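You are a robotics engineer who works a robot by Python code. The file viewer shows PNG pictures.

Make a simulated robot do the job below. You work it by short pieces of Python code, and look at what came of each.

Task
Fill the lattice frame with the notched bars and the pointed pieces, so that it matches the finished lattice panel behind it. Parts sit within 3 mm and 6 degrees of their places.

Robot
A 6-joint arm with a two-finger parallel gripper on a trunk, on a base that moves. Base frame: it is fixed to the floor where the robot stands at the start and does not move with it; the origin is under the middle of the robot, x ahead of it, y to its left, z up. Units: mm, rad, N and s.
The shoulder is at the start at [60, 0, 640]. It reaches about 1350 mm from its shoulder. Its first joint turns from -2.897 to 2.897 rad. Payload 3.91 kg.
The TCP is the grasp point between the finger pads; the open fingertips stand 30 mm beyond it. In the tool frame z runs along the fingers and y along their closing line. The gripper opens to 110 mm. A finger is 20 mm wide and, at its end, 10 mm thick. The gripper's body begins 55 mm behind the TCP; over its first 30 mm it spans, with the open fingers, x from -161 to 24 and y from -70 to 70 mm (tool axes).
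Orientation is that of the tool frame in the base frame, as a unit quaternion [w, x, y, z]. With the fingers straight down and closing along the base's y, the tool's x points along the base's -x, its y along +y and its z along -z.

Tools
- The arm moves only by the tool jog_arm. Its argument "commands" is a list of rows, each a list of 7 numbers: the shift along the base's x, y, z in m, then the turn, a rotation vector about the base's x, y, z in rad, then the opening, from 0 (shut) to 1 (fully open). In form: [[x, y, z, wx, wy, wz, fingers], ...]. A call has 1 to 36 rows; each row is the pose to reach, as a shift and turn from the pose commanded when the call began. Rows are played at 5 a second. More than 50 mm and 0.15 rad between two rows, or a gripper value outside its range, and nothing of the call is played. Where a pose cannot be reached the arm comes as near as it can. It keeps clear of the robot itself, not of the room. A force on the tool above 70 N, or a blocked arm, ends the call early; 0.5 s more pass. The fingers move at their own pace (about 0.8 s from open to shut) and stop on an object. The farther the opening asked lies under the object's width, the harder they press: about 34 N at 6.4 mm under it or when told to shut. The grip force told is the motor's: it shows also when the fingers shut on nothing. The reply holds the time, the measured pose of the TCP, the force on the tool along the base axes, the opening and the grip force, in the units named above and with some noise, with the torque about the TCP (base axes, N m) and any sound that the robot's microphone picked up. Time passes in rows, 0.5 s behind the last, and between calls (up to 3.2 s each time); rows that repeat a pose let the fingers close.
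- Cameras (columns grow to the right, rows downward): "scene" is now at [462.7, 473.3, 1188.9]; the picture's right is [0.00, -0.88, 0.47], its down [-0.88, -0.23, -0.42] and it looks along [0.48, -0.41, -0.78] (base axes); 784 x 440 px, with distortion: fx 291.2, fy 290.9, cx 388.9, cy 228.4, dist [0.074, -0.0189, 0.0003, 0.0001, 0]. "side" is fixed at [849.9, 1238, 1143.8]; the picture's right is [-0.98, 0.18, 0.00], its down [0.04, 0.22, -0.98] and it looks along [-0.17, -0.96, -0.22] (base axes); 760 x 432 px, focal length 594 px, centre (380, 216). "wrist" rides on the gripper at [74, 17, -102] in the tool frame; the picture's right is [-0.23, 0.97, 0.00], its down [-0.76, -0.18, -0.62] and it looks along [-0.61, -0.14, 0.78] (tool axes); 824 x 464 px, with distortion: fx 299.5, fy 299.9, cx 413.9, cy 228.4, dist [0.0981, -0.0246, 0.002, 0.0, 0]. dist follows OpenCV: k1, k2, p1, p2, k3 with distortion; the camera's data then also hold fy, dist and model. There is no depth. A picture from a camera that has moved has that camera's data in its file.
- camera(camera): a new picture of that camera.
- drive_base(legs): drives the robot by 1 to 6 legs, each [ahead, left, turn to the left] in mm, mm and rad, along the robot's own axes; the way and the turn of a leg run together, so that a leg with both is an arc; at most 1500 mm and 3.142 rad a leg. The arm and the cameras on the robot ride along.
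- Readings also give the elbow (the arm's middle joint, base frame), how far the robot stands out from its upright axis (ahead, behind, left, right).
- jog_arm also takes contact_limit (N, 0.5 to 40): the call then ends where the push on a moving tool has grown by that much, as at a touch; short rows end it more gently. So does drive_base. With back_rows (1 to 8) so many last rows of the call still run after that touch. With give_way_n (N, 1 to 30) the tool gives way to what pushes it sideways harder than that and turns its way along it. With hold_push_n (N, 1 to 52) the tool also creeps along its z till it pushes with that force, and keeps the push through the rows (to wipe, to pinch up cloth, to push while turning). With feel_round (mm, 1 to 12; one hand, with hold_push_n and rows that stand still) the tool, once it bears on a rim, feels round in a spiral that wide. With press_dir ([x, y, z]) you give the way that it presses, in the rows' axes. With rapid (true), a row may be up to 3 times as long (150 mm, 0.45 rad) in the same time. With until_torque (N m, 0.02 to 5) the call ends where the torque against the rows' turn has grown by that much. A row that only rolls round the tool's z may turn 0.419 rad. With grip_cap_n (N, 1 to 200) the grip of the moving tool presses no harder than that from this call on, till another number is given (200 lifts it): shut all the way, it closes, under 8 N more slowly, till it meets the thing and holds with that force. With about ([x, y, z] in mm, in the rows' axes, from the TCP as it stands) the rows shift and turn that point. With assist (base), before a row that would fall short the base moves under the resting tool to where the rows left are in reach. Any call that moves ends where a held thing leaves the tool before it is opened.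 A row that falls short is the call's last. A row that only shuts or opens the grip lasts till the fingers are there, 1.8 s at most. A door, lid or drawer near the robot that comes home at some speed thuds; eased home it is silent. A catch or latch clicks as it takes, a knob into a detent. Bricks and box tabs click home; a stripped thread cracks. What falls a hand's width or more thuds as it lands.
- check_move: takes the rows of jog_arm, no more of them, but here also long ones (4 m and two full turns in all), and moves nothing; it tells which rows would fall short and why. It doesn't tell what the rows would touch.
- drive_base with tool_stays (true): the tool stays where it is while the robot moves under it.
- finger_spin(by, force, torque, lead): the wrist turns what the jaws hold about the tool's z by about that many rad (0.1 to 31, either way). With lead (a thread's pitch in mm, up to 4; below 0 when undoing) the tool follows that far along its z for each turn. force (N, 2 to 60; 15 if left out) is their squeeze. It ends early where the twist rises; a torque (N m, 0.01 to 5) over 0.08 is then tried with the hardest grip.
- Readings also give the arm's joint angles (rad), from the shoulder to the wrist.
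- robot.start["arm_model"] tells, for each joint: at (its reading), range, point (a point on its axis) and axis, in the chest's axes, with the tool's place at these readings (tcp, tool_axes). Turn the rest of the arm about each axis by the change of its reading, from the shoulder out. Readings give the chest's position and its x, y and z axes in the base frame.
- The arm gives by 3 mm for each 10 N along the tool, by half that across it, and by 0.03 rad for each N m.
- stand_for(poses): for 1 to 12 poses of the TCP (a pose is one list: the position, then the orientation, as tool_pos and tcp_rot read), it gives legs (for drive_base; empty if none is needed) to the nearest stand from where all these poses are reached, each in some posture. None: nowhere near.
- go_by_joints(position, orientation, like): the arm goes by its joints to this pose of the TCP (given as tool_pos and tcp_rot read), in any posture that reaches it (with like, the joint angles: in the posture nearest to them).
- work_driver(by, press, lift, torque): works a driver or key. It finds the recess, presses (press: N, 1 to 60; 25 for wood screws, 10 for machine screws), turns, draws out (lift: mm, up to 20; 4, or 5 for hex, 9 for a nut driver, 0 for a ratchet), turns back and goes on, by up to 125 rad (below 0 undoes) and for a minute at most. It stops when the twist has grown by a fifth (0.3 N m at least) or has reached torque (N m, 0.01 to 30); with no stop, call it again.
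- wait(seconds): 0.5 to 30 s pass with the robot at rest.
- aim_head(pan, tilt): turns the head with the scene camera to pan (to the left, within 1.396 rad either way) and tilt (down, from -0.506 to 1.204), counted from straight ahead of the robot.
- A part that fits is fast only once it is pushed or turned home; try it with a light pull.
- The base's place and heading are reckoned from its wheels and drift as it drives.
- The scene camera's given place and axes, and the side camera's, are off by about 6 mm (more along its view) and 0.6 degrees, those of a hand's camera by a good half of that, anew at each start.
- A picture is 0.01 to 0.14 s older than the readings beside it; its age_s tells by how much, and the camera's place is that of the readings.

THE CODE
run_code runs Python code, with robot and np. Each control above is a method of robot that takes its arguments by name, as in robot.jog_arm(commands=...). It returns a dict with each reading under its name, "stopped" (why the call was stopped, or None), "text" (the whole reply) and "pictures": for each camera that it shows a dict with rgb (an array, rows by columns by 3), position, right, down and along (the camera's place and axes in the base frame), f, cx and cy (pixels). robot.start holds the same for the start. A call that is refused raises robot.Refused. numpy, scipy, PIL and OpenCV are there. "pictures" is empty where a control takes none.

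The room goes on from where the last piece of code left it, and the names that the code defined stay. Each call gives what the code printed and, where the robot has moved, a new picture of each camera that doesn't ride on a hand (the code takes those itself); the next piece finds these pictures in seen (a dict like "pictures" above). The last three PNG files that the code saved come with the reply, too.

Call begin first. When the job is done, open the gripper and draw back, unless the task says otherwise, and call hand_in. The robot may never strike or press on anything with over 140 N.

Request:
begin()

```text
The code runs in /workdir/runs/start0.
time: 0.0
tool_pos: [310.0, 508.2, 1122.1]
tcp_rot: [-0.001, -0.001, 1.0, 0.001]
ft_force: [-0.6, -0.8, -0.1]
ft_torque: [-0.02, -0.02, 0.01]
gripper_width: 110.3
finger_force: 0.1
joint angles: [-1.115, -0.042, 0.0, 1.522, 0.0, 1.66, 1.115]
elbow: [69.9, 19.1, 1234.8]
robot x, y, heading: [0.9, -0.2, -0.003]
stands out: [473.0, 305.0, 577.0, 305.0]
chest position: [61.8, 1.0, 640.0]
chest axes: [[1.0, 0.0, -0.0018], [0.0, 1.0, -0.0017], [0.0018, 0.0017, 1.0]]
head pan, tilt: [-0.489, -0.499]
at 0 s; pictures: scene, side
```

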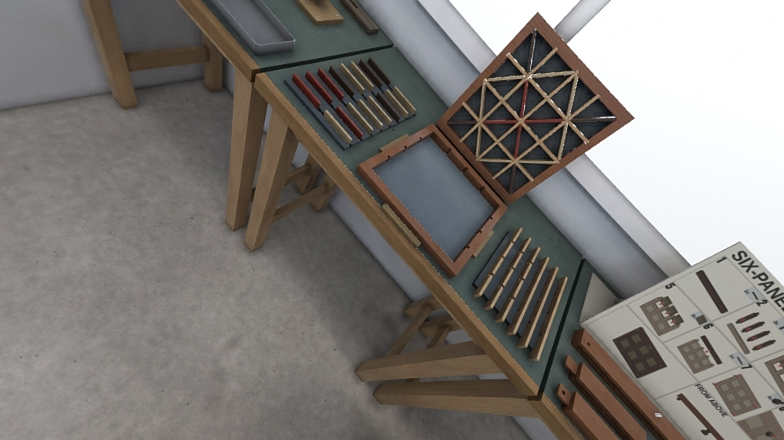

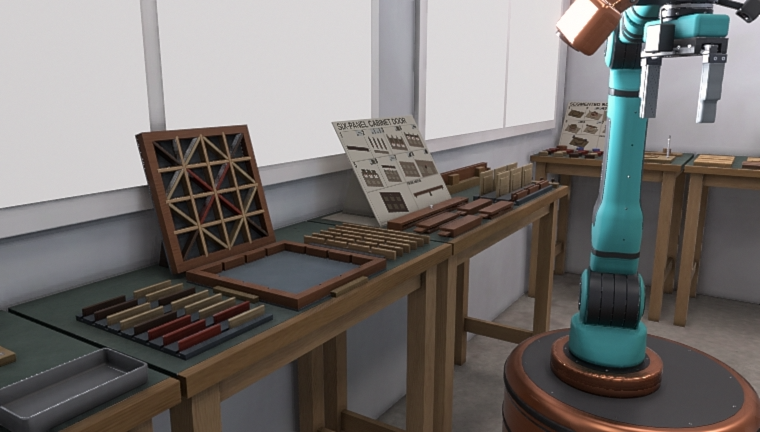

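```python
import json
from PIL import Image
s=robot.start
for k,v in s.items():
    if k not in('pictures',): print(k, v)
for k,p in s['pictures'].items():
    print(k,{a:b for a,b in p.items() if a!='rgb'})
    Image.fromarray(p['rgb']).resize((p['rgb'].shape[1]*2,p['rgb'].shape[0]*2),Image.LANCZOS).save(k+'.png')
print([m for m in dir(robot) if not m.startswith('_')])
```

```text
stopped None
text time: 0.0
tool_pos: [310.0, 508.2, 1122.1]
tcp_rot: [-0.001, -0.001, 1.0, 0.001]
ft_force: [-0.6, -0.8, -0.1]
ft_torque: [-0.02, -0.02, 0.01]
gripper_width: 110.3
finger_force: 0.1
joint angles: [-1.115, -0.042, 0.0, 1.522, 0.0, 1.66, 1.115]
elbow: [69.9, 19.1, 1234.8]
robot x, y, heading: [0.9, -0.2, -0.003]
stands out: [473.0, 305.0, 577.0, 305.0]
chest position: [61.8, 1.0, 640.0]
chest axes: [[1.0, 0.0, -0.0018], [0.0, 1.0, -0.0017], [0.0018, 0.0017, 1.0]]
head pan, tilt: [-0.489, -0.499]
time 0.0
tool_pos [310.0, 508.2, 1122.1]
tcp_rot [-0.001, -0.001, 1.0, 0.001]
ft_force [-0.6, -0.8, -0.1]
ft_torque [-0.02, -0.02, 0.01]
gripper_width 110.3
finger_force 0.1
joint angles [-1.115, -0.042, 0.0, 1.522, 0.0, 1.66, 1.115]
elbow [69.9, 19.1, 1234.8]
robot x, y, heading [0.9, -0.2, -0.003]
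stands out [473.0, 305.0, 577.0, 305.0]
chest position [61.8, 1.0, 640.0]
chest axes [[1.0, 0.0, -0.0018], [0.0, 1.0, -0.0017], [0.0018, 0.0017, 1.0]]
head pan, tilt [-0.489, -0.499]
arm_model {'at': [-1.11509, -0.04136, 0.0, 1.52175, -0.00035, 1.66016, 1.11527], 'range': [[-2.86234, 2.86234], [-1.46608, 2.05949], [0.0, 0.0], [0.03491, 2.56563], [-2.86234, 2.86234], [-2.00713, 2.00713], [-3.00197, 3.00197]], 'point': [[-0.9, -0.8, -149.4], [-1.1, -1.1, 0.6], [-4.7, -8.0, 178.3], [7.4, 17.4, 594.9], [82.1, 170.1, 657.1], [245.1, 502.9, 691.6], [245.3, 503.0, 621.6]], 'axis': [[0.0018, 0.0017, -1.0], [-0.898, 0.44, -0.0009], [0.0, 0.0, 0.0], [-0.898, 0.44, -0.0009], [0.4381, 0.8942, 0.0926], [-0.898, 0.4401, -0.0012], [0.0026, 0.0025, -1.0]], 'slides': [False, False, False, False, False, False, False], 'tcp': [245.7, 503.4, 486.6], 'tool_axes': [[-1.0, 0.0001, -0.0026], [0.0001, 1.0, 0.0025], [0.0026, 0.0025, -1.0]]}
scene {'position': array([ 462.7,  473.3, 1188.9]), 'right': array([ 4.000e-04, -8.826e-01,  4.702e-01]), 'down': array([-0.878 , -0.2253, -0.4223]), 'along': array([ 0.4786, -0.4126, -0.775 ]), 'f': 291.2, 'cx': 388.9, 'cy': 228.4, 'fy': 290.9, 'dist': array([ 0.074 , -0.0189,  0.0003,  0.0001,  0.    ]), 'model': 'radial', 'age_s': 0.037}
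wrist {'position': array([ 234.7,  525.4, 1224.4]), 'right': array([ 0.2268,  0.9739, -0.0019]), 'down': array([ 0.7628, -0.1765,  0.6221]), 'along': array([ 0.6055, -0.1425, -0.7829]), 'f': 299.5, 'cx': 413.9, 'cy': 228.4, 'fy': 299.9, 'dist': array([ 0.0981, -0.0246,  0.002 ,  0.    ,  0.    ]), 'model': 'radial', 'age_s': 0.028}
side {'position': array([ 849.9, 1238. , 1143.8]), 'right': array([-0.9844,  0.1758,  0.    ]), 'down': array([ 0.0385,  0.2153, -0.9758]), 'along': array([-0.1716, -0.9606, -0.2187]), 'f': 593.5, 'cx': 380.0, 'cy': 216.0, 'age_s': 0.1}
['Refused', 'start']
at 0 s; pictures: scene.png, wrist.png, side.png
```

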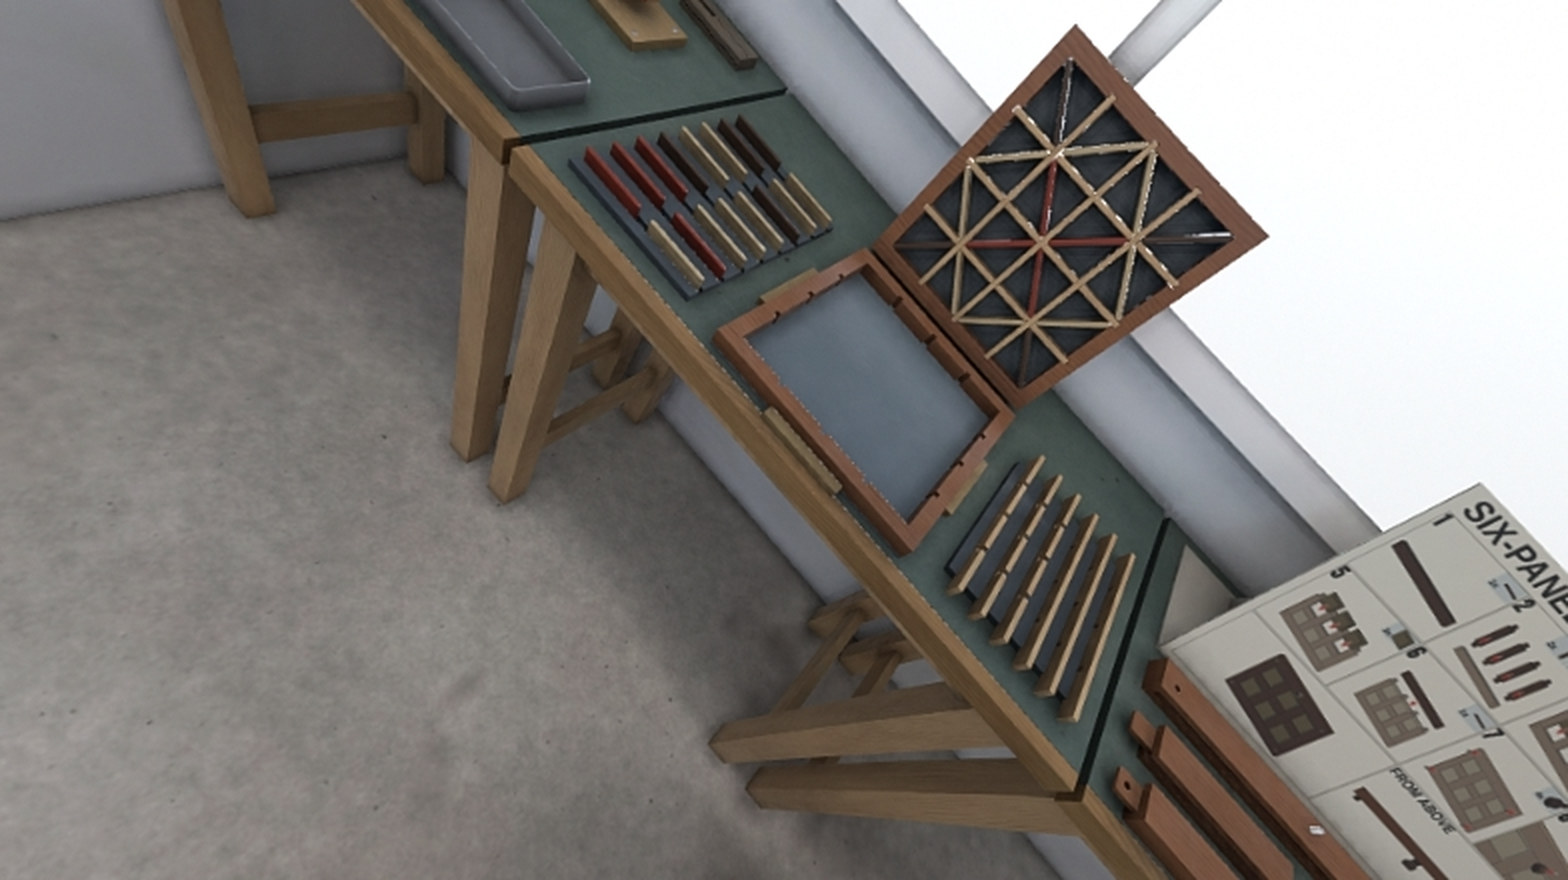

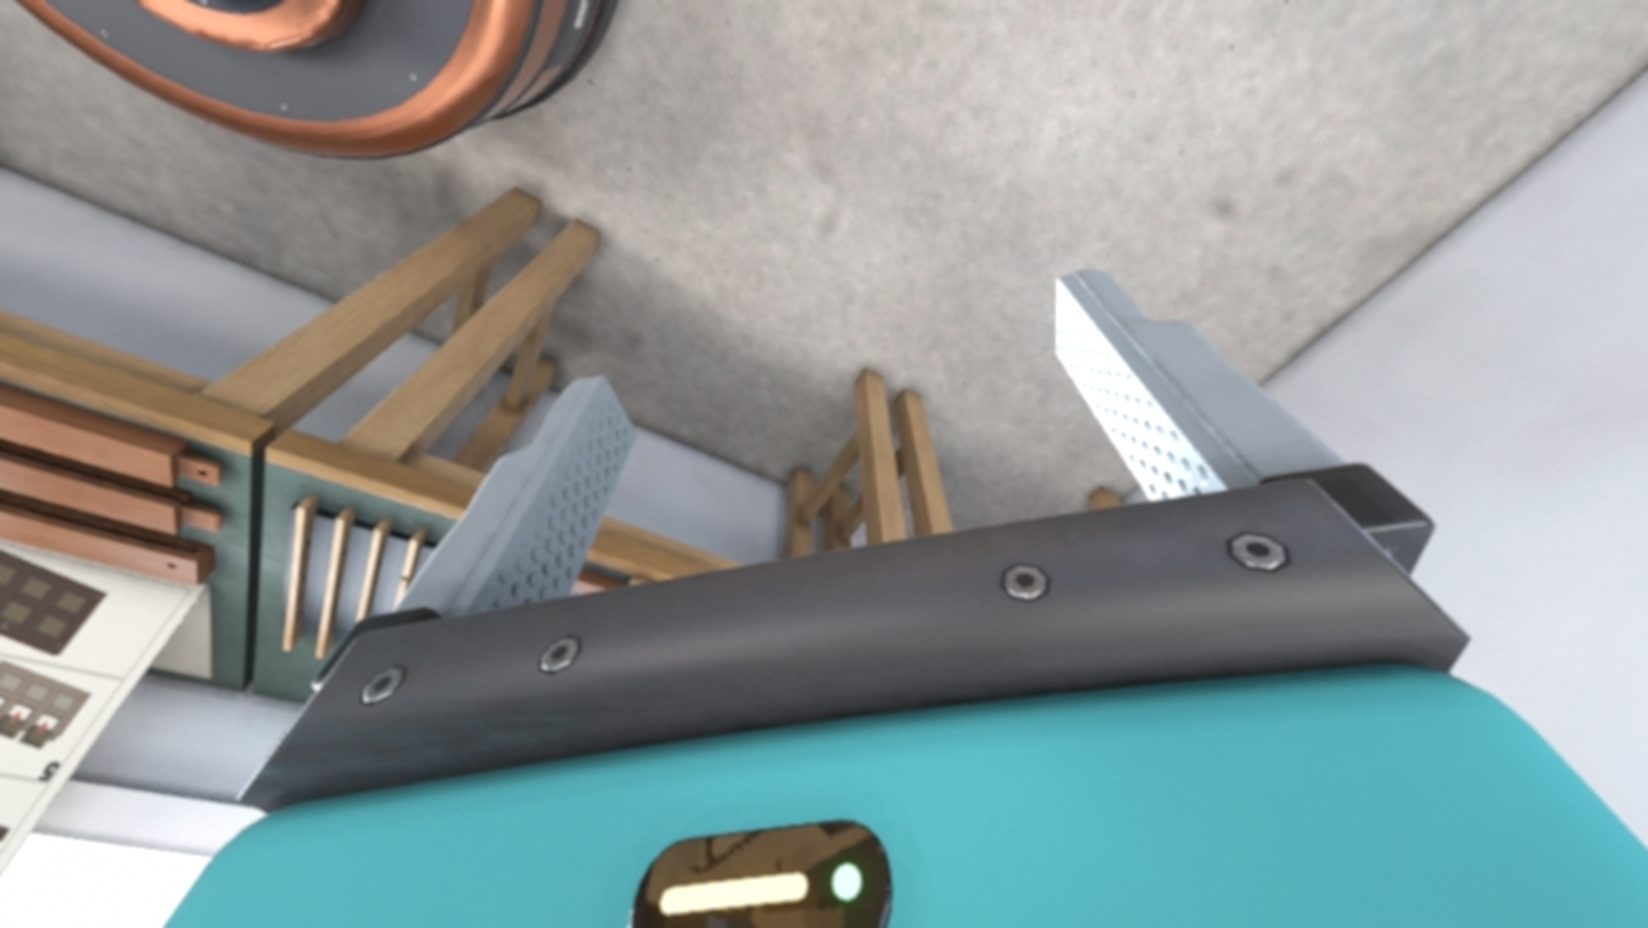

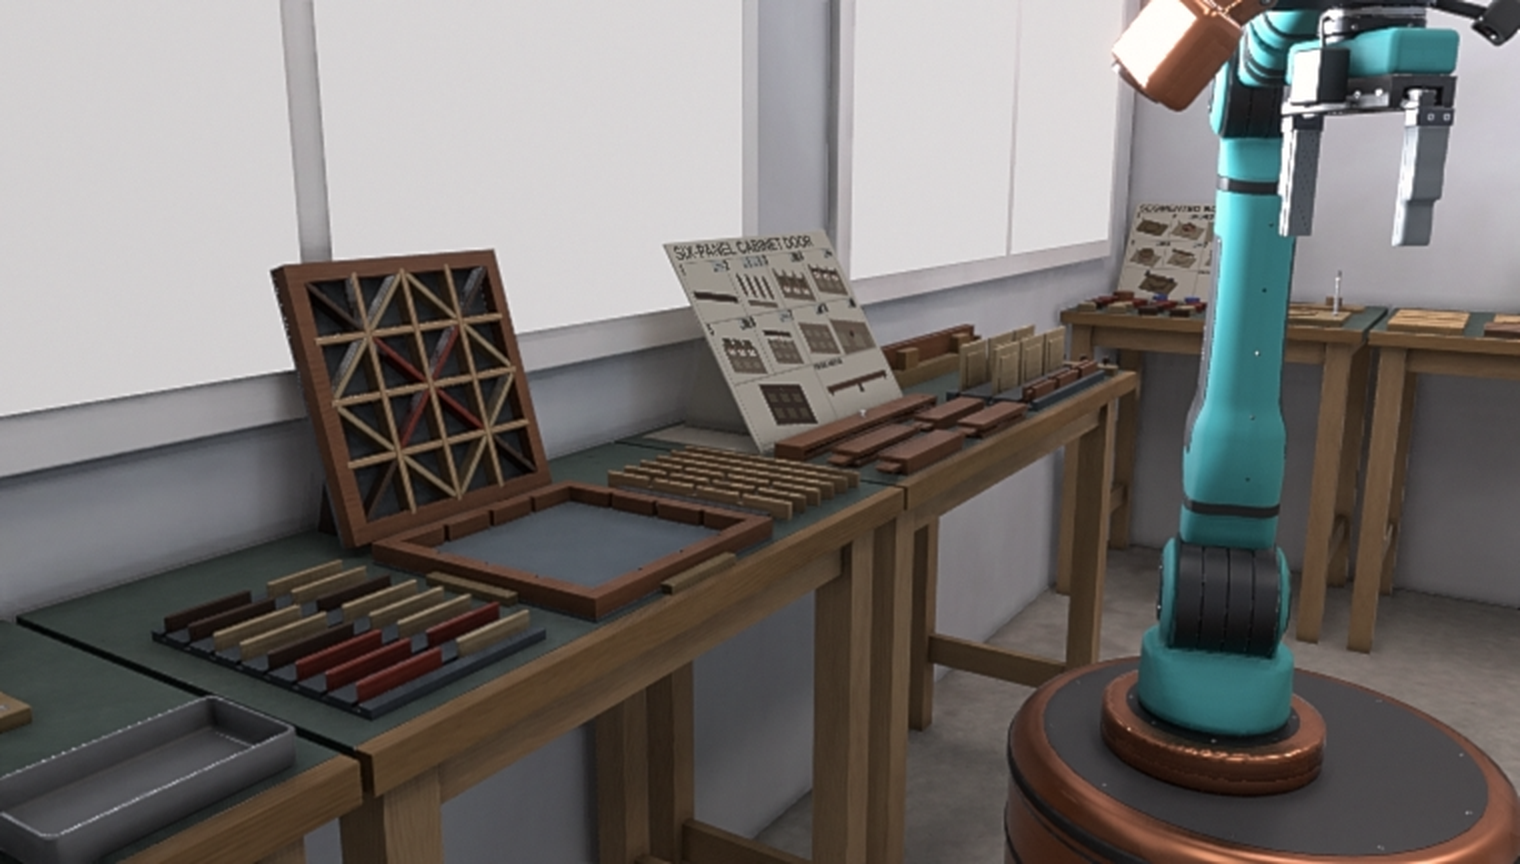

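```python
import cv2
from scipy.spatial.transform import Rotation as Rot
np.set_printoptions(precision=2,suppress=True,linewidth=150)
def Kd(p):
    K=np.array([[p['f'],0,p['cx']],[0,p.get('fy',p['f']),p['cy']],[0,0,1.]])
    return K,np.array(p.get('dist',np.zeros(5)),float)
def Rc(p):
    R=np.array([p['right'],p['down'],p['along']],float).T
    u,_,vt=np.linalg.svd(R); return u@vt
def ray(p,uv):
    K,d=Kd(p)
    n=cv2.undistortPointsIter(np.array(uv,float).reshape(-1,1,2),K,d,None,None,(3,50,1e-9)).reshape(-1,2)
    v=np.c_[n,np.ones(len(n))]@Rc(p).T
    v/=np.linalg.norm(v,axis=1)[:,None]
    return v if np.ndim(uv)>1 else v[0]
def proj(p,X):
    K,d=Kd(p)
    Xc=(np.array(X,float).reshape(-1,3)-p['position'])@Rc(p)
    uv=cv2.projectPoints(Xc.reshape(-1,1,3),np.zeros(3),np.zeros(3),K,d)[0].reshape(-1,2)
    return uv if np.ndim(X)>1 else uv[0]
def onz(p,uv,z):
    v=ray(p,uv); o=np.array(p['position'])
    t=(z-o[2])/v[...,2]
    return o+v*np.expand_dims(t,-1)
def tri(obs):
    A=np.zeros((3,3));b=np.zeros(3)
    for p,uv in obs:
        v=ray(p,uv);M=np.eye(3)-np.outer(v,v);A+=M;b+=M@np.array(p['position'])
    X=np.linalg.solve(A,b)
    return X,[np.linalg.norm(proj(p,X)-uv) for p,uv in obs]
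sc=s['pictures']['scene'];sd=s['pictures']['side']
pairs={'frame near-left':((717,332),(597,598)),'frame near-right':((911,543),(772,518)),'frame far-left':((868,250),(373,543)),
'model top-left':((1077,25),(284,266)),'model top-right':((1268,236),(494,250)),'rack near-left':((569,161),(372,712)),'rack nr':((688,296),(545,630)),'table corner':((513,147),(366,753)),'table r':((1080,790),(902,490))}
for k,(a,b) in pairs.items():
    print(k,tri([(sc,np.array(a)/2),(sd,np.array(b)/2)]))
```

```text
frame near-left (array([818.06, 327.79, 802.41]), [np.float64(1.9002248564578512), np.float64(2.1236441240503288)])
frame near-right (array([642.98, 137.61, 807.68]), [np.float64(1.1688678958559708), np.float64(1.059351212845994)])
frame far-left (array([1016.57,  143.98,  801.84]), [np.float64(1.059103081794921), np.float64(1.2608512554163183)])
model top-left (array([1086.17,   85.35, 1052.87]), [np.float64(1.2424985672359559), np.float64(0.9193691472410107)])
model top-right (array([ 905.93, -105.04, 1053.8 ]), [np.float64(0.1414174106423531), np.float64(0.08703600932565)])
rack near-left (array([972.87, 476.77, 786.86]), [np.float64(2.3449672567358837), np.float64(3.179964382792471)])
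rack nr (array([860.24, 353.94, 788.89]), [np.float64(1.5318532183203357), np.float64(1.8205337221675573)])
table corner (array([970.11, 522.51, 779.78]), [np.float64(3.0430100098662782), np.float64(4.2526654943924616)])
table r (array([456.53, -43.43, 778.38]), [np.float64(2.016687603978693), np.float64(1.4919543751872701)])
at 0 s; pictures: none, as the robot has not moved
```

```python
r=robot.aim_head(pan=0.0,tilt=0.6)
print(r['text'])
for k,p in r['pictures'].items(): print(k,{a:b for a,b in p.items() if a!='rgb'})
c=robot.camera(camera='wrist')
print(c.keys()); print(c['text'])
for i in range(5):
    w=robot.wait(seconds=0.5); print(w['tool_pos'],w['tcp_rot'],w['ft_force'],w['time'])
print(w.keys())
```

```text
time: 1.7
tool_pos: [310.2, 508.3, 1121.8]
tcp_rot: [-0.001, -0.001, 1.0, 0.0]
ft_force: [-0.7, 0.1, 0.0]
ft_torque: [-0.01, 0.0, -0.01]
gripper_width: 110.3
finger_force: 0.2
joint angles: [-1.115, -0.04, 0.0, 1.522, 0.0, 1.662, 1.115]
elbow: [68.7, 19.7, 1233.3]
robot x, y, heading: [0.9, -0.2, -0.003]
stands out: [420.0, 305.0, 577.0, 305.0]
chest position: [61.8, 1.0, 640.0]
chest axes: [[1.0, 0.0, -0.0018], [0.0, 1.0, -0.0017], [0.0018, 0.0017, 1.0]]
head pan, tilt: [-0.024, 0.541]
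cut short: leg 1
dict_keys(['stopped', 'text', 'taken', 'pictures'])
taken
[310.2, 508.3, 1121.8] [-0.001, -0.001, 1.0, 0.0] [0.1, -1.3, 0.5] 2.2
[310.2, 508.3, 1121.7] [-0.001, -0.001, 1.0, 0.0] [0.2, 0.5, 1.1] 2.7
[310.2, 508.3, 1121.7] [-0.001, -0.001, 1.0, 0.0] [-0.2, 0.3, 0.5] 3.2
[310.2, 508.3, 1121.7] [-0.001, -0.001, 1.0, 0.0] [0.4, -0.3, -1.0] 3.7
[310.2, 508.3, 1121.7] [-0.001, -0.001, 1.0, 0.0] [0.1, 0.7, 0.2] 4.2
dict_keys(['stopped', 'text', 'time', 'tool_pos', 'tcp_rot', 'ft_force', 'mean force', 'ft_torque', 'gripper_width', 'finger_force', 'joint angles', 'elbow', 'robot x, y, heading', 'stands out', 'chest position', 'chest axes', 'head pan, tilt', 'pictures'])
at 4 s; pictures: scene, side
```

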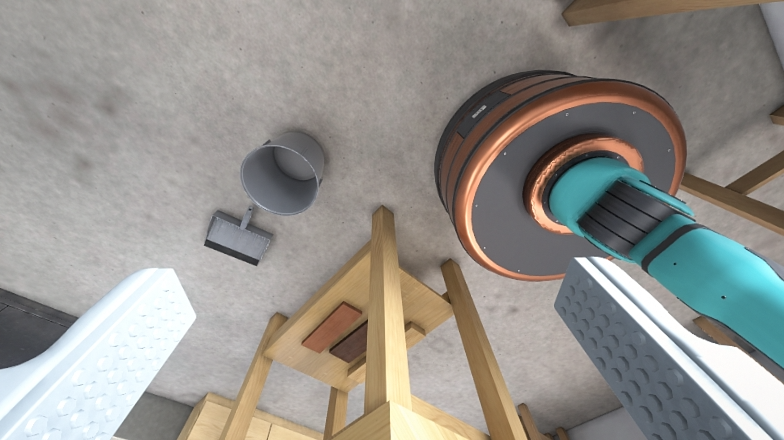

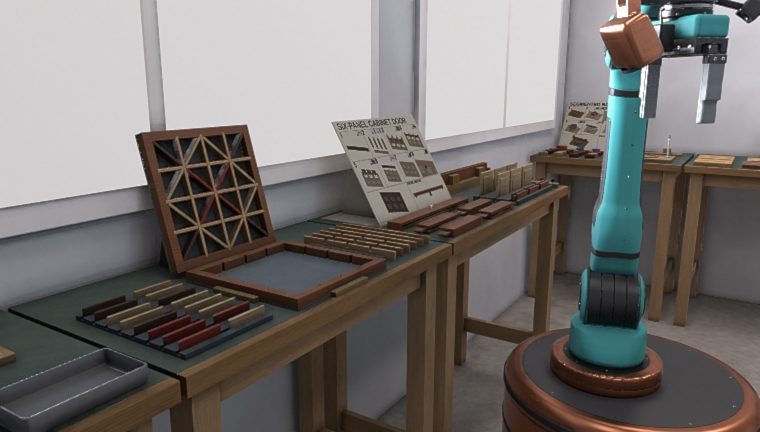

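```python
p=seen['scene']; print({a:b for a,b in p.items() if a!='rgb'})
print('bucket',onz(p,(298,158),0),'pan',onz(p,(238,238),0),'leg',onz(p,(383,210),0),onz(p,(450,262),0))
r=robot.aim_head(pan=0.0,tilt=0.40)
print(r['text'])
def Rq(q): return Rot.from_quat([q[1],q[2],q[3],q[0]]).as_matrix()
w=robot.wait(seconds=0.5); print(w['head pan, tilt'])
p=robot.camera(camera='scene')['pictures']['scene']
Rt=Rq(w['tcp_rot']); print('cam in tool',Rt.T@(p['position']-w['tool_pos'])); print(np.round(Rt.T@Rc(p),4).tolist())
print({a:(b.tolist() if hasattr(b,'tolist') else b) for a,b in p.items() if a!='rgb'})
```

```text
{'position': array([ 367. ,  504.9, 1157.3]), 'right': array([ 0.  , -1.  ,  0.03]), 'down': array([-0.86,  0.01,  0.52]), 'along': array([-0.52, -0.02, -0.86]), 'f': 291.2, 'cx': 388.9, 'cy': 228.4, 'fy': 290.9, 'dist': array([ 0.07, -0.02,  0.  ,  0.  ,  0.  ]), 'model': 'radial', 'age_s': 0.043}
bucket [  2.5  835.59   0.  ] pan [-370.95 1164.53    0.  ] leg [-234.42  500.03    0.  ] [-532.35  167.91    0.  ]
time: 5.3
tool_pos: [310.2, 508.3, 1121.7]
tcp_rot: [-0.001, -0.001, 1.0, 0.0]
ft_force: [0.6, 0.1, -0.5]
ft_torque: [0.02, 0.01, 0.02]
gripper_width: 110.3
finger_force: 0.0
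joint angles: [-1.115, -0.04, 0.0, 1.522, 0.0, 1.662, 1.115]
elbow: [68.7, 19.7, 1233.3]
robot x, y, heading: [0.9, -0.2, -0.003]
stands out: [424.0, 305.0, 577.0, 305.0]
chest position: [61.8, 1.0, 640.0]
chest axes: [[1.0, 0.0, -0.0018], [0.0, 1.0, -0.0017], [0.0018, 0.0017, 1.0]]
head pan, tilt: [0.002, 0.401]
[0.002, 0.401]
cam in tool [-70.13  -1.04 -32.74]
[[0.002, 0.9203, 0.3912], [-1.0, 0.002, 0.0004], [-0.0004, -0.3912, 0.9203]]
{'position': [380.4, 507.4, 1154.3], 'right': [0.0, -1.0, 0.0004], 'down': [-0.9195, 0.0002, 0.393], 'along': [-0.393, -0.0004, -0.9195], 'f': 291.2, 'cx': 388.9, 'cy': 228.4, 'fy': 290.9, 'dist': [0.074, -0.0189, 0.0003, 0.0001, 0.0], 'model': 'radial', 'age_s': 0.042}
at 6 s; pictures: scene, side
```

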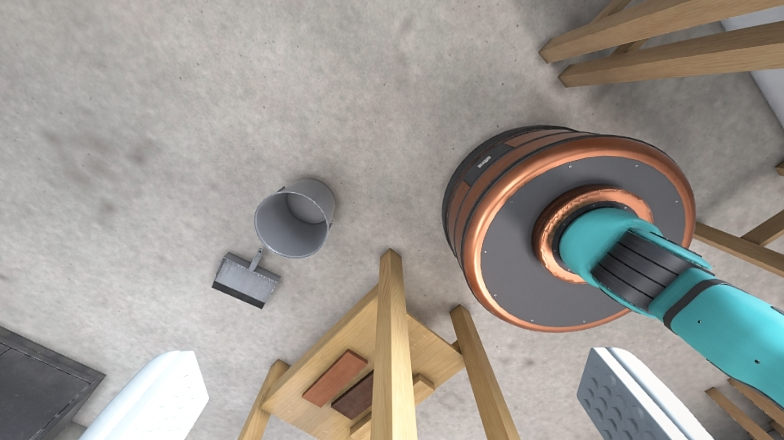

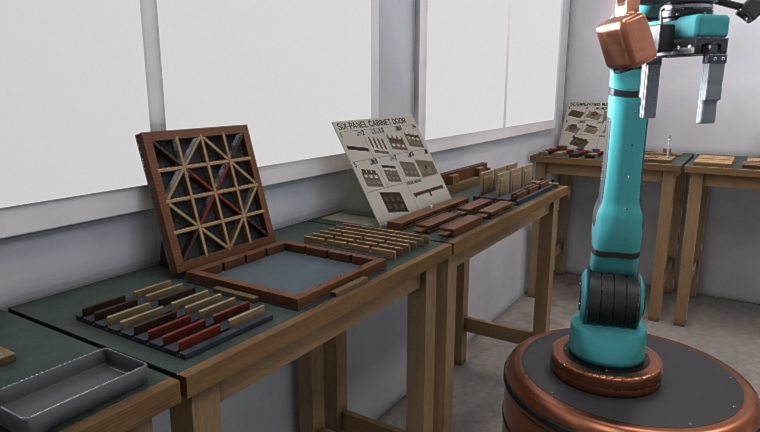

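```python
import os,pickle,time
r=robot.aim_head(pan=0.0,tilt=0.47); print(r['head pan, tilt'],r['stands out'],r['stopped'])
LAST=r; GR=1.0
TH=-0.738; O=np.array([830.,141.])
def T2B(u,v,z=None):
    F=np.array([np.cos(TH),np.sin(TH)]);U=np.array([np.sin(TH),-np.cos(TH)])
    p=O+u*U+v*F
    return p if z is None else np.r_[p,z]
def B2T(P):
    P=np.array(P,float)
    F=np.array([np.cos(TH),np.sin(TH)]);U=np.array([np.sin(TH),-np.cos(TH)])
    d=P[...,:2]-O
    return np.stack([d@U,d@F,P[...,2]],-1)
RD=np.diag([-1.,1,-1])
def Rh(h,lean=0.):
    return Rot.from_euler('z',h).as_matrix()@RD@Rot.from_euler('y',lean).as_matrix()
def head_of(R): 
    y=R[:,1]; return np.arctan2(-y[0],y[1])
def cur():
    return np.array(LAST['tool_pos'],float),Rq(LAST['tcp_rot'])
def unwrap_h(h,pos):
    az=np.arctan2(pos[1],pos[0]-60)
    return az+((h-az+np.pi)%(2*np.pi)-np.pi)
def rows_to(pos,R,g=None,step=35.,rstep=0.14,p0=None,R0=None,nmin=1):
    if p0 is None: p0,R0=cur()
    g=GR if g is None else g
    h0=unwrap_h(head_of(R0),p0);h1=unwrap_h(head_of(R),pos)
    dh=h1-h0
    res=Rot.from_matrix(R@(Rot.from_euler('z',dh).as_matrix()@R0).T).as_rotvec()
    d=np.array(pos)-p0
    n=int(max(nmin,np.ceil(np.linalg.norm(d)/step),np.ceil((abs(dh)+np.linalg.norm(res))/rstep)))
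    out=[]
    for i in range(1,n+1):
        t=i/n
        Ri=Rot.from_rotvec(res*t)*Rot.from_euler('z',dh*t)
        out.append((d*t,Ri))
    return out,g
def jog(rows,**kw):
    global LAST
    r=robot.jog_arm(commands=[[float(x) for x in row] for row in rows],**kw); LAST=r
    if r['stopped']: print('STOPPED:',r['stopped'])
    for l in r['text'].split('\n'):
        if 'sound' in l or 'heard' in l or 'short' in l: print('  !',l)
    return r
def goto(pos,R,g=None,step=35.,rstep=0.14,hold=1,**kw):
    global GR
    seq,g=rows_to(np.array(pos,float),R,g,step,rstep); GR=g
    bd=np.zeros(3);bR=Rot.identity()
    CH=20
    for k in range(0,len(seq),CH):
        ch=seq[k:k+CH]
        rows=[list((d-bd)/1000)+list((Ri*bR.inv()).as_rotvec())+[g] for d,Ri in ch]
        if k+CH>=len(seq): rows+= [rows[-1]]*hold
        r=jog(rows,**kw); bd,bR=ch[-1]
        if r['stopped']: break
    return r
def state(r=None):
    r=r or LAST
    R=Rq(r['tcp_rot'])
    print('T',B2T(r['tool_pos']),'h_rel %.1f'%np.degrees((head_of(R)-TH+np.pi)%(2*np.pi)-np.pi),'z-axis',np.round(R[:,2],3).tolist(),'F',r['ft_force'],'w',r['gripper_width'],'gf',r['finger_force'],'q',r['joint angles'],'t',r['time'])
SH={}
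def snap(name,cams=('scene','wrist')):
    global LAST
    LAST=robot.wait(seconds=0.5)
    d={'r':{k:v for k,v in LAST.items() if k!='pictures'}}
    for c in cams: d[c]=robot.camera(camera=c)['pictures'][c]
    SH[name]=d
    return d
def show(p,fn,box=None,sc=2,rot=0):
    im=Image.fromarray(p['rgb'] if isinstance(p,dict) else p)
    if box: im=im.crop(box)
    im=im.resize((int(im.width*sc),int(im.height*sc)),Image.BICUBIC)
    if rot: im=im.rotate(rot,expand=True)
    im.save(fn)
tp=T2B(0,-80,1122)
seq,g=rows_to(tp,Rh(TH+np.pi))
print(robot.check_move(commands=[list(d/1000)+list(Ri.as_rotvec())+[g] for d,Ri in seq])['text'])
r=goto(tp,Rh(TH+np.pi)); state()
d=snap('s0'); show(d['scene'],'a.png',rot=180); show(d['wrist'],'b.png')
```

```text
[0.002, 0.469] [422.0, 305.0, 577.0, 305.0] None
every row is in reach
T [   1.96  -79.59 1122.7 ] h_rel 180.0 z-axis [-0.004, -0.005, -1.0] F [-0.4, 0.6, -0.2] w 110.3 gf 0.0 q [-0.265, 0.264, 0.0, 1.148, -0.003, 1.73, -2.136] t 11.6
at 12 s; pictures: scene, side, a.png, b.png
```

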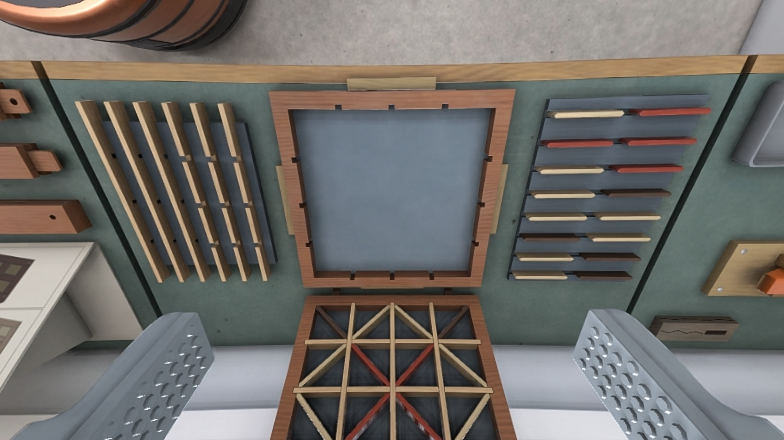

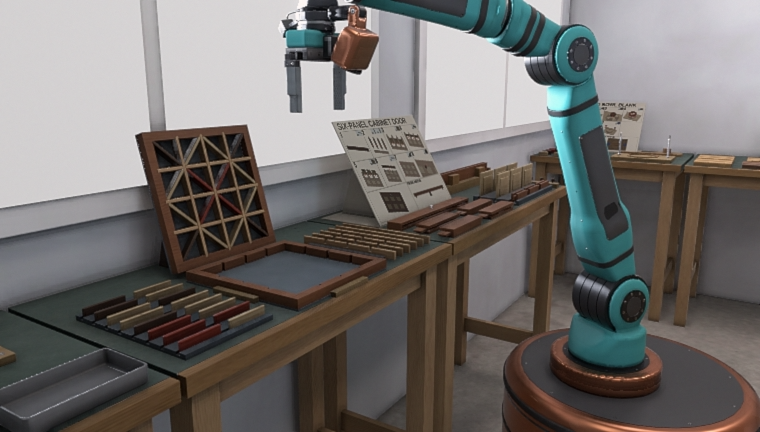

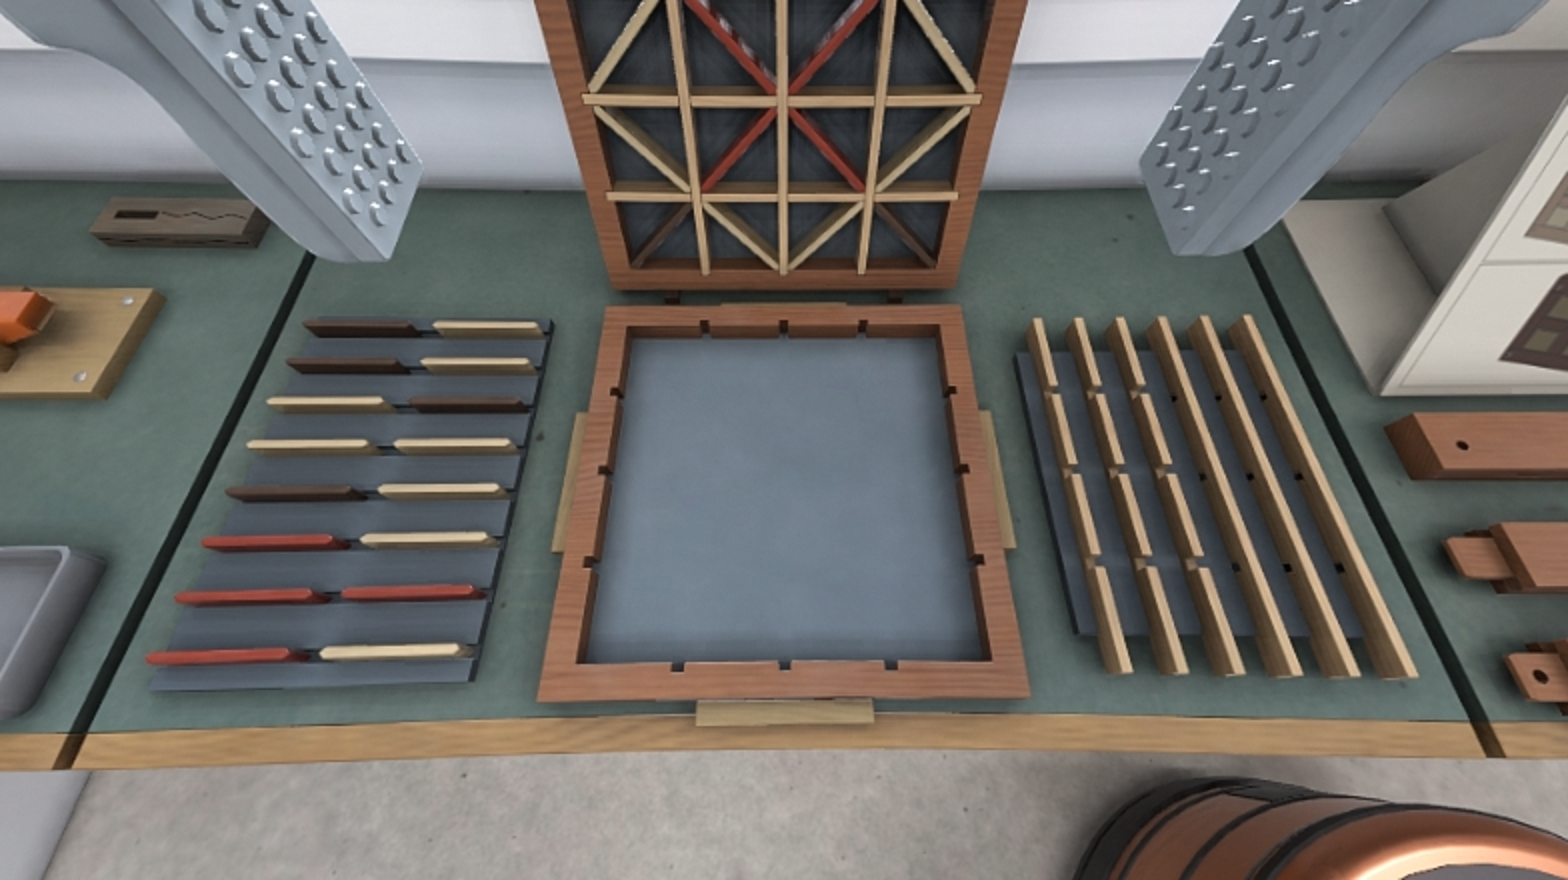

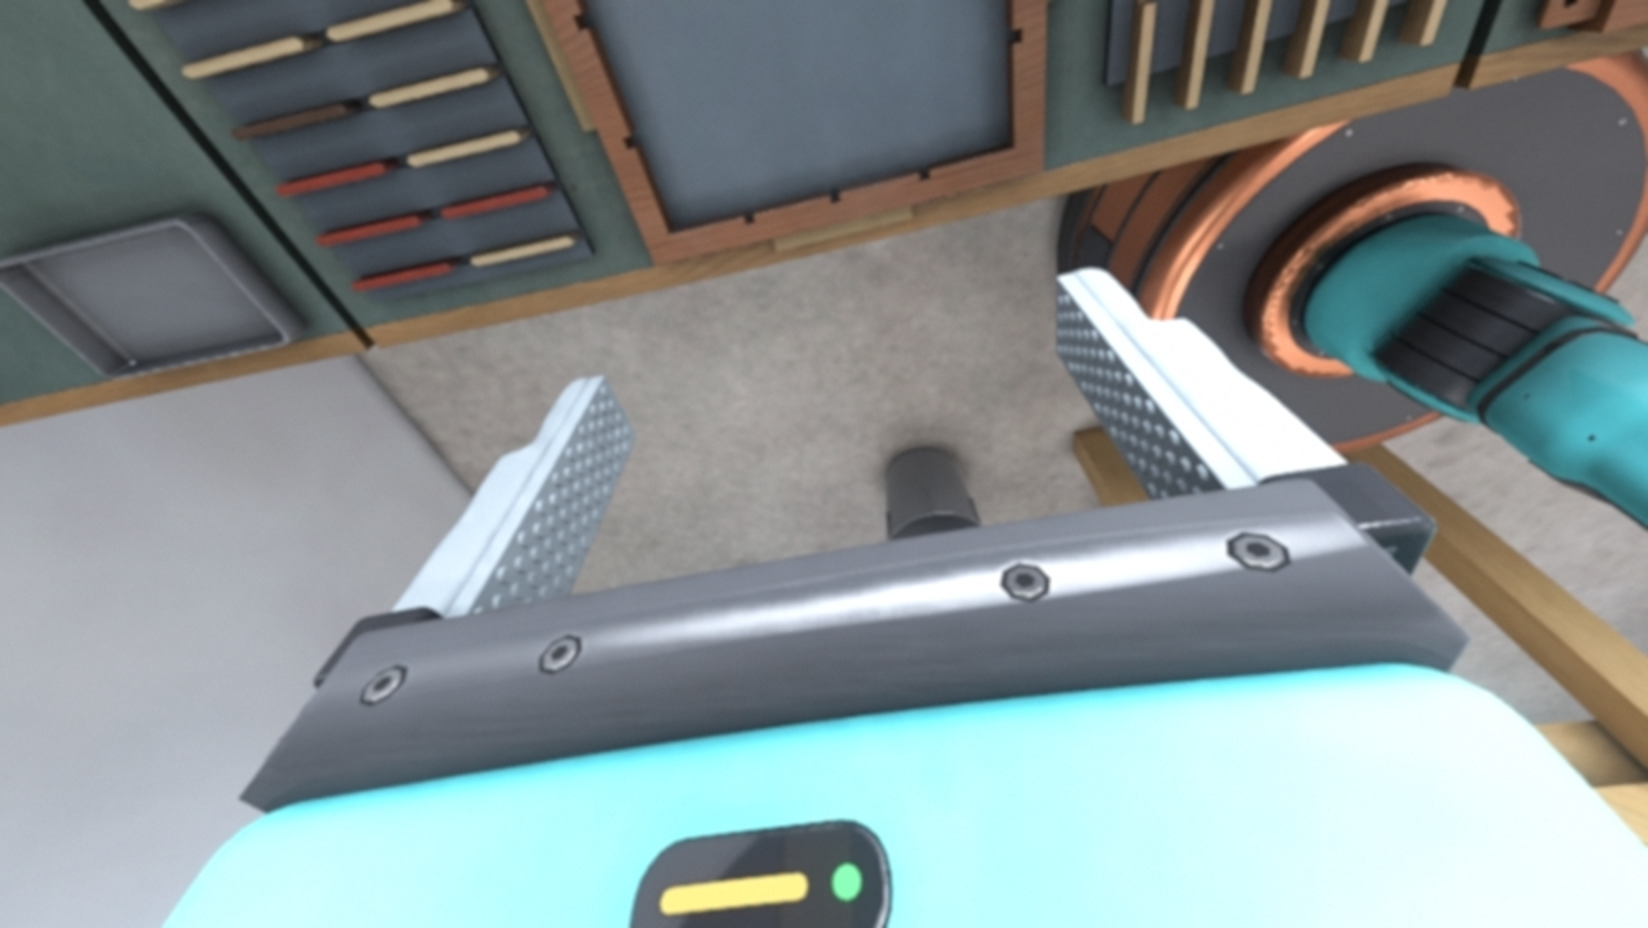

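```python
def HR(deg,lean=0.): return Rh(TH+np.radians(deg),lean)
R=HR(180,0.5); print(R[:,2]@np.r_[np.cos(TH),np.sin(TH),0])
r=goto(T2B(0,30,1010),R); state()
d=snap('m0'); show(d['scene'],'a.png',rot=180)
r=goto(T2B(0,-20,930),HR(180)); state()
d=snap('s1'); show(d['scene'],'b.png',rot=180)
```

```text
0.479425538604203
T [  -0.47   28.9  1010.3 ] h_rel -179.8 z-axis [0.352, -0.32, -0.879] F [-0.1, 0.7, 0.0] w 110.3 gf 0.0 q [-0.255, 0.246, 0.0, 1.428, -0.442, 1.208, -2.047] t 13.7
T [  0.62 -19.85 931.1 ] h_rel 179.7 z-axis [0.003, 0.003, -1.0] F [0.3, 0.2, 0.1] w 110.3 gf 0.1 q [-0.199, 0.298, 0.0, 1.452, 0.003, 1.382, -2.201] t 15.5
at 16 s; pictures: scene, side, a.png, b.png
```

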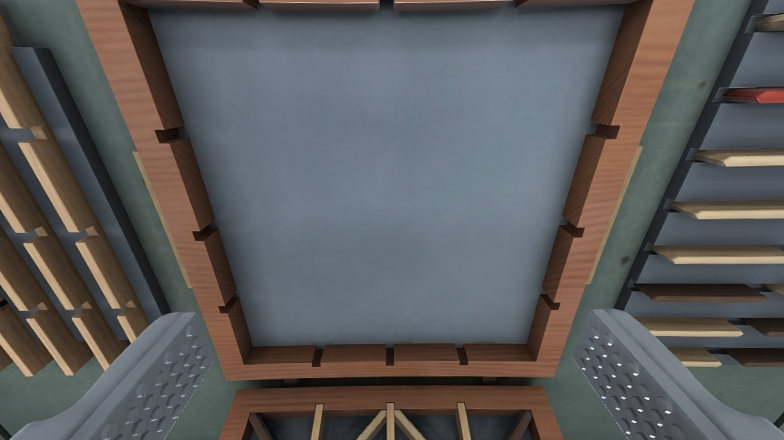

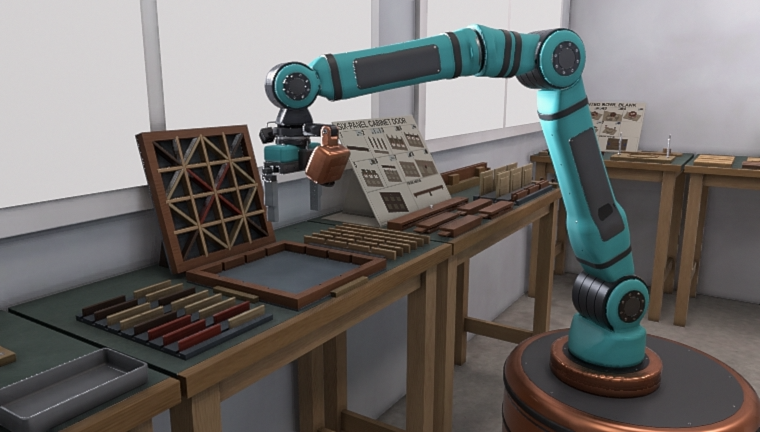

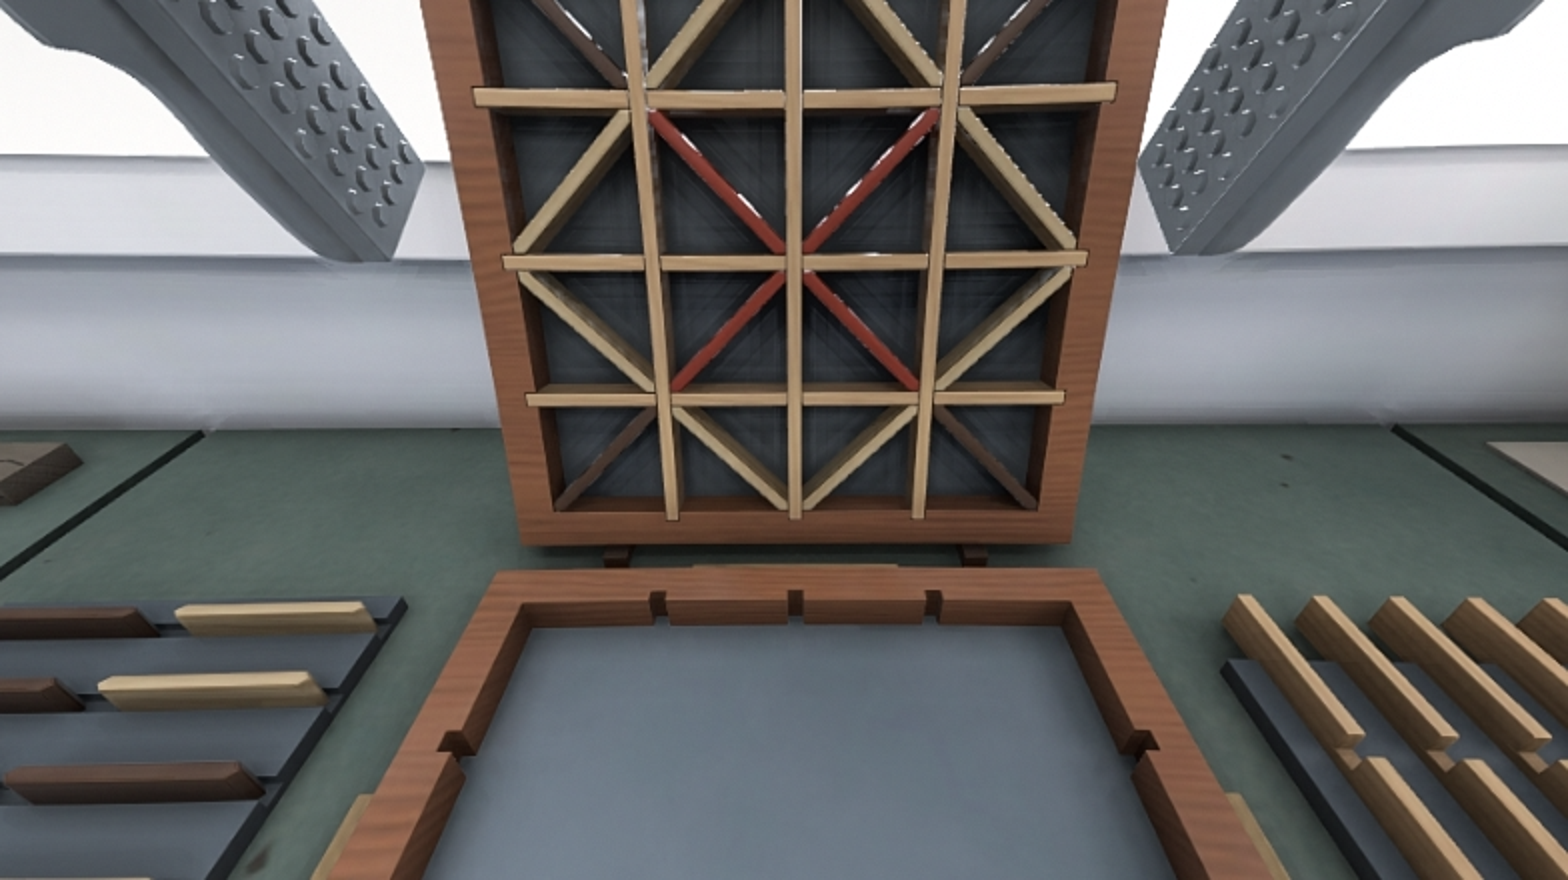

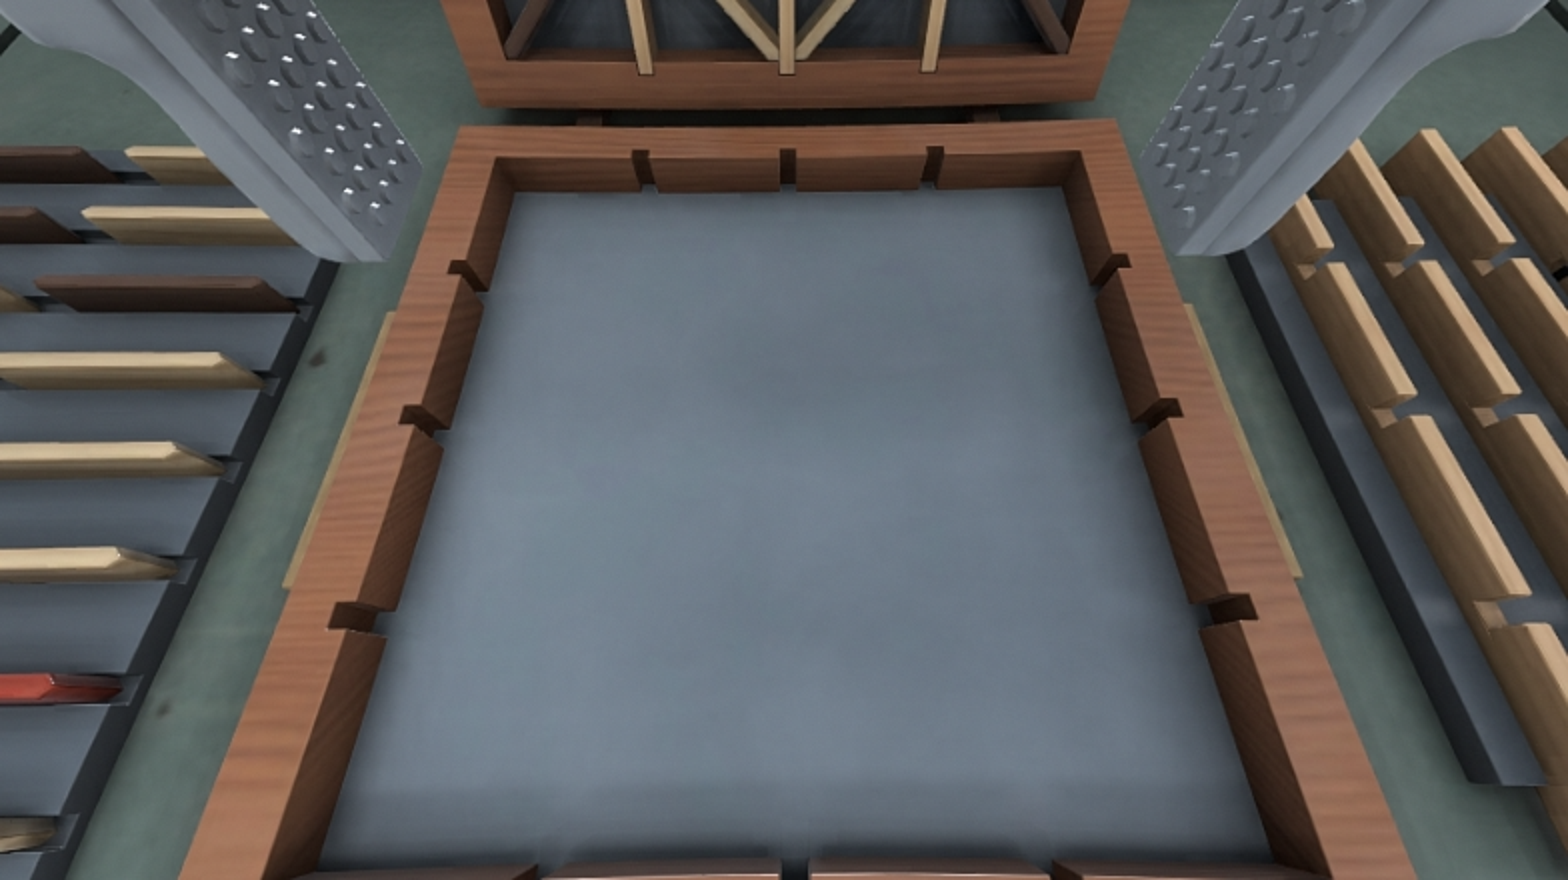

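```python
def un(uv,W=784,H=440,sc=2):  # from 180-rotated 2x display
    return np.array([W-uv[0]/sc-0.5,H-uv[1]/sc-0.5])
a,b,c=SH['s0']['scene'],SH['m0']['scene'],SH['s1']['scene']
for k,o in {'model BL':[(a,(613,287)),(b,(521,544)),(c,(481,105))],'model BR':[(a,(955,287)),(b,(1072,542)),(c,(1096,100))],
 'centre':[(a,(783,100)),(b,(794,262))],'frame FL':[(a,(607,307)),(b,(495,573)),(c,(461,127))],'frame FR':[(a,(960,305)),(b,(1096,569)),(c,(1113,119))],
 'in FL':[(a,(628,327)),(b,(522,604)),(c,(497,157))],'floor FL':[(a,(633,340)),(b,(531,629)),(c,(514,192))]}.items():
    X,e=tri([(p,un(uv)) for p,uv in o]); print(k,B2T(X),np.round(e,1))
for hd in (135,90):
    a_=np.radians(hd); r=goto(T2B(-30*np.sin(a_),30*np.cos(a_),980),HR(hd)); state(); snap('c%d'%hd)
show(SH['c135']['scene'],'a.png');show(SH['c90']['scene'],'b.png')
```

```text
model BL [-134.67  164.77  789.9 ] [0.6 1.6 1.1]
model BR [137.32 163.74 792.37] [0.9 2.7 2.2]
centre [  1.08 191.52 926.78] [0.3 0.5]
frame FL [-133.5   138.61  798.63] [0.8 1.9 0.7]
frame FR [135.63 139.65 800.65] [0.8 3.2 2.8]
in FL [-115.3   120.91  798.79] [1.1 2.6 0.6]
floor FL [-115.9   121.24  781.39] [1.  2.6 1. ]
T [-20.72 -20.47 981.3 ] h_rel 135.0 z-axis [0.003, 0.0, -1.0] F [0.0, 0.8, -1.2] w 110.3 gf 0.2 q [-0.218, 0.325, 0.0, 1.325, -0.002, 1.485, -1.398] t 17.9
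T [-30.33  -0.69 979.3 ] h_rel 89.8 z-axis [-0.002, -0.001, -1.0] F [0.0, -0.5, -0.5] w 110.3 gf 0.0 q [-0.206, 0.361, 0.0, 1.272, -0.002, 1.504, -0.625] t 20.3
at 21 s; pictures: scene, side, a.png, b.png
```

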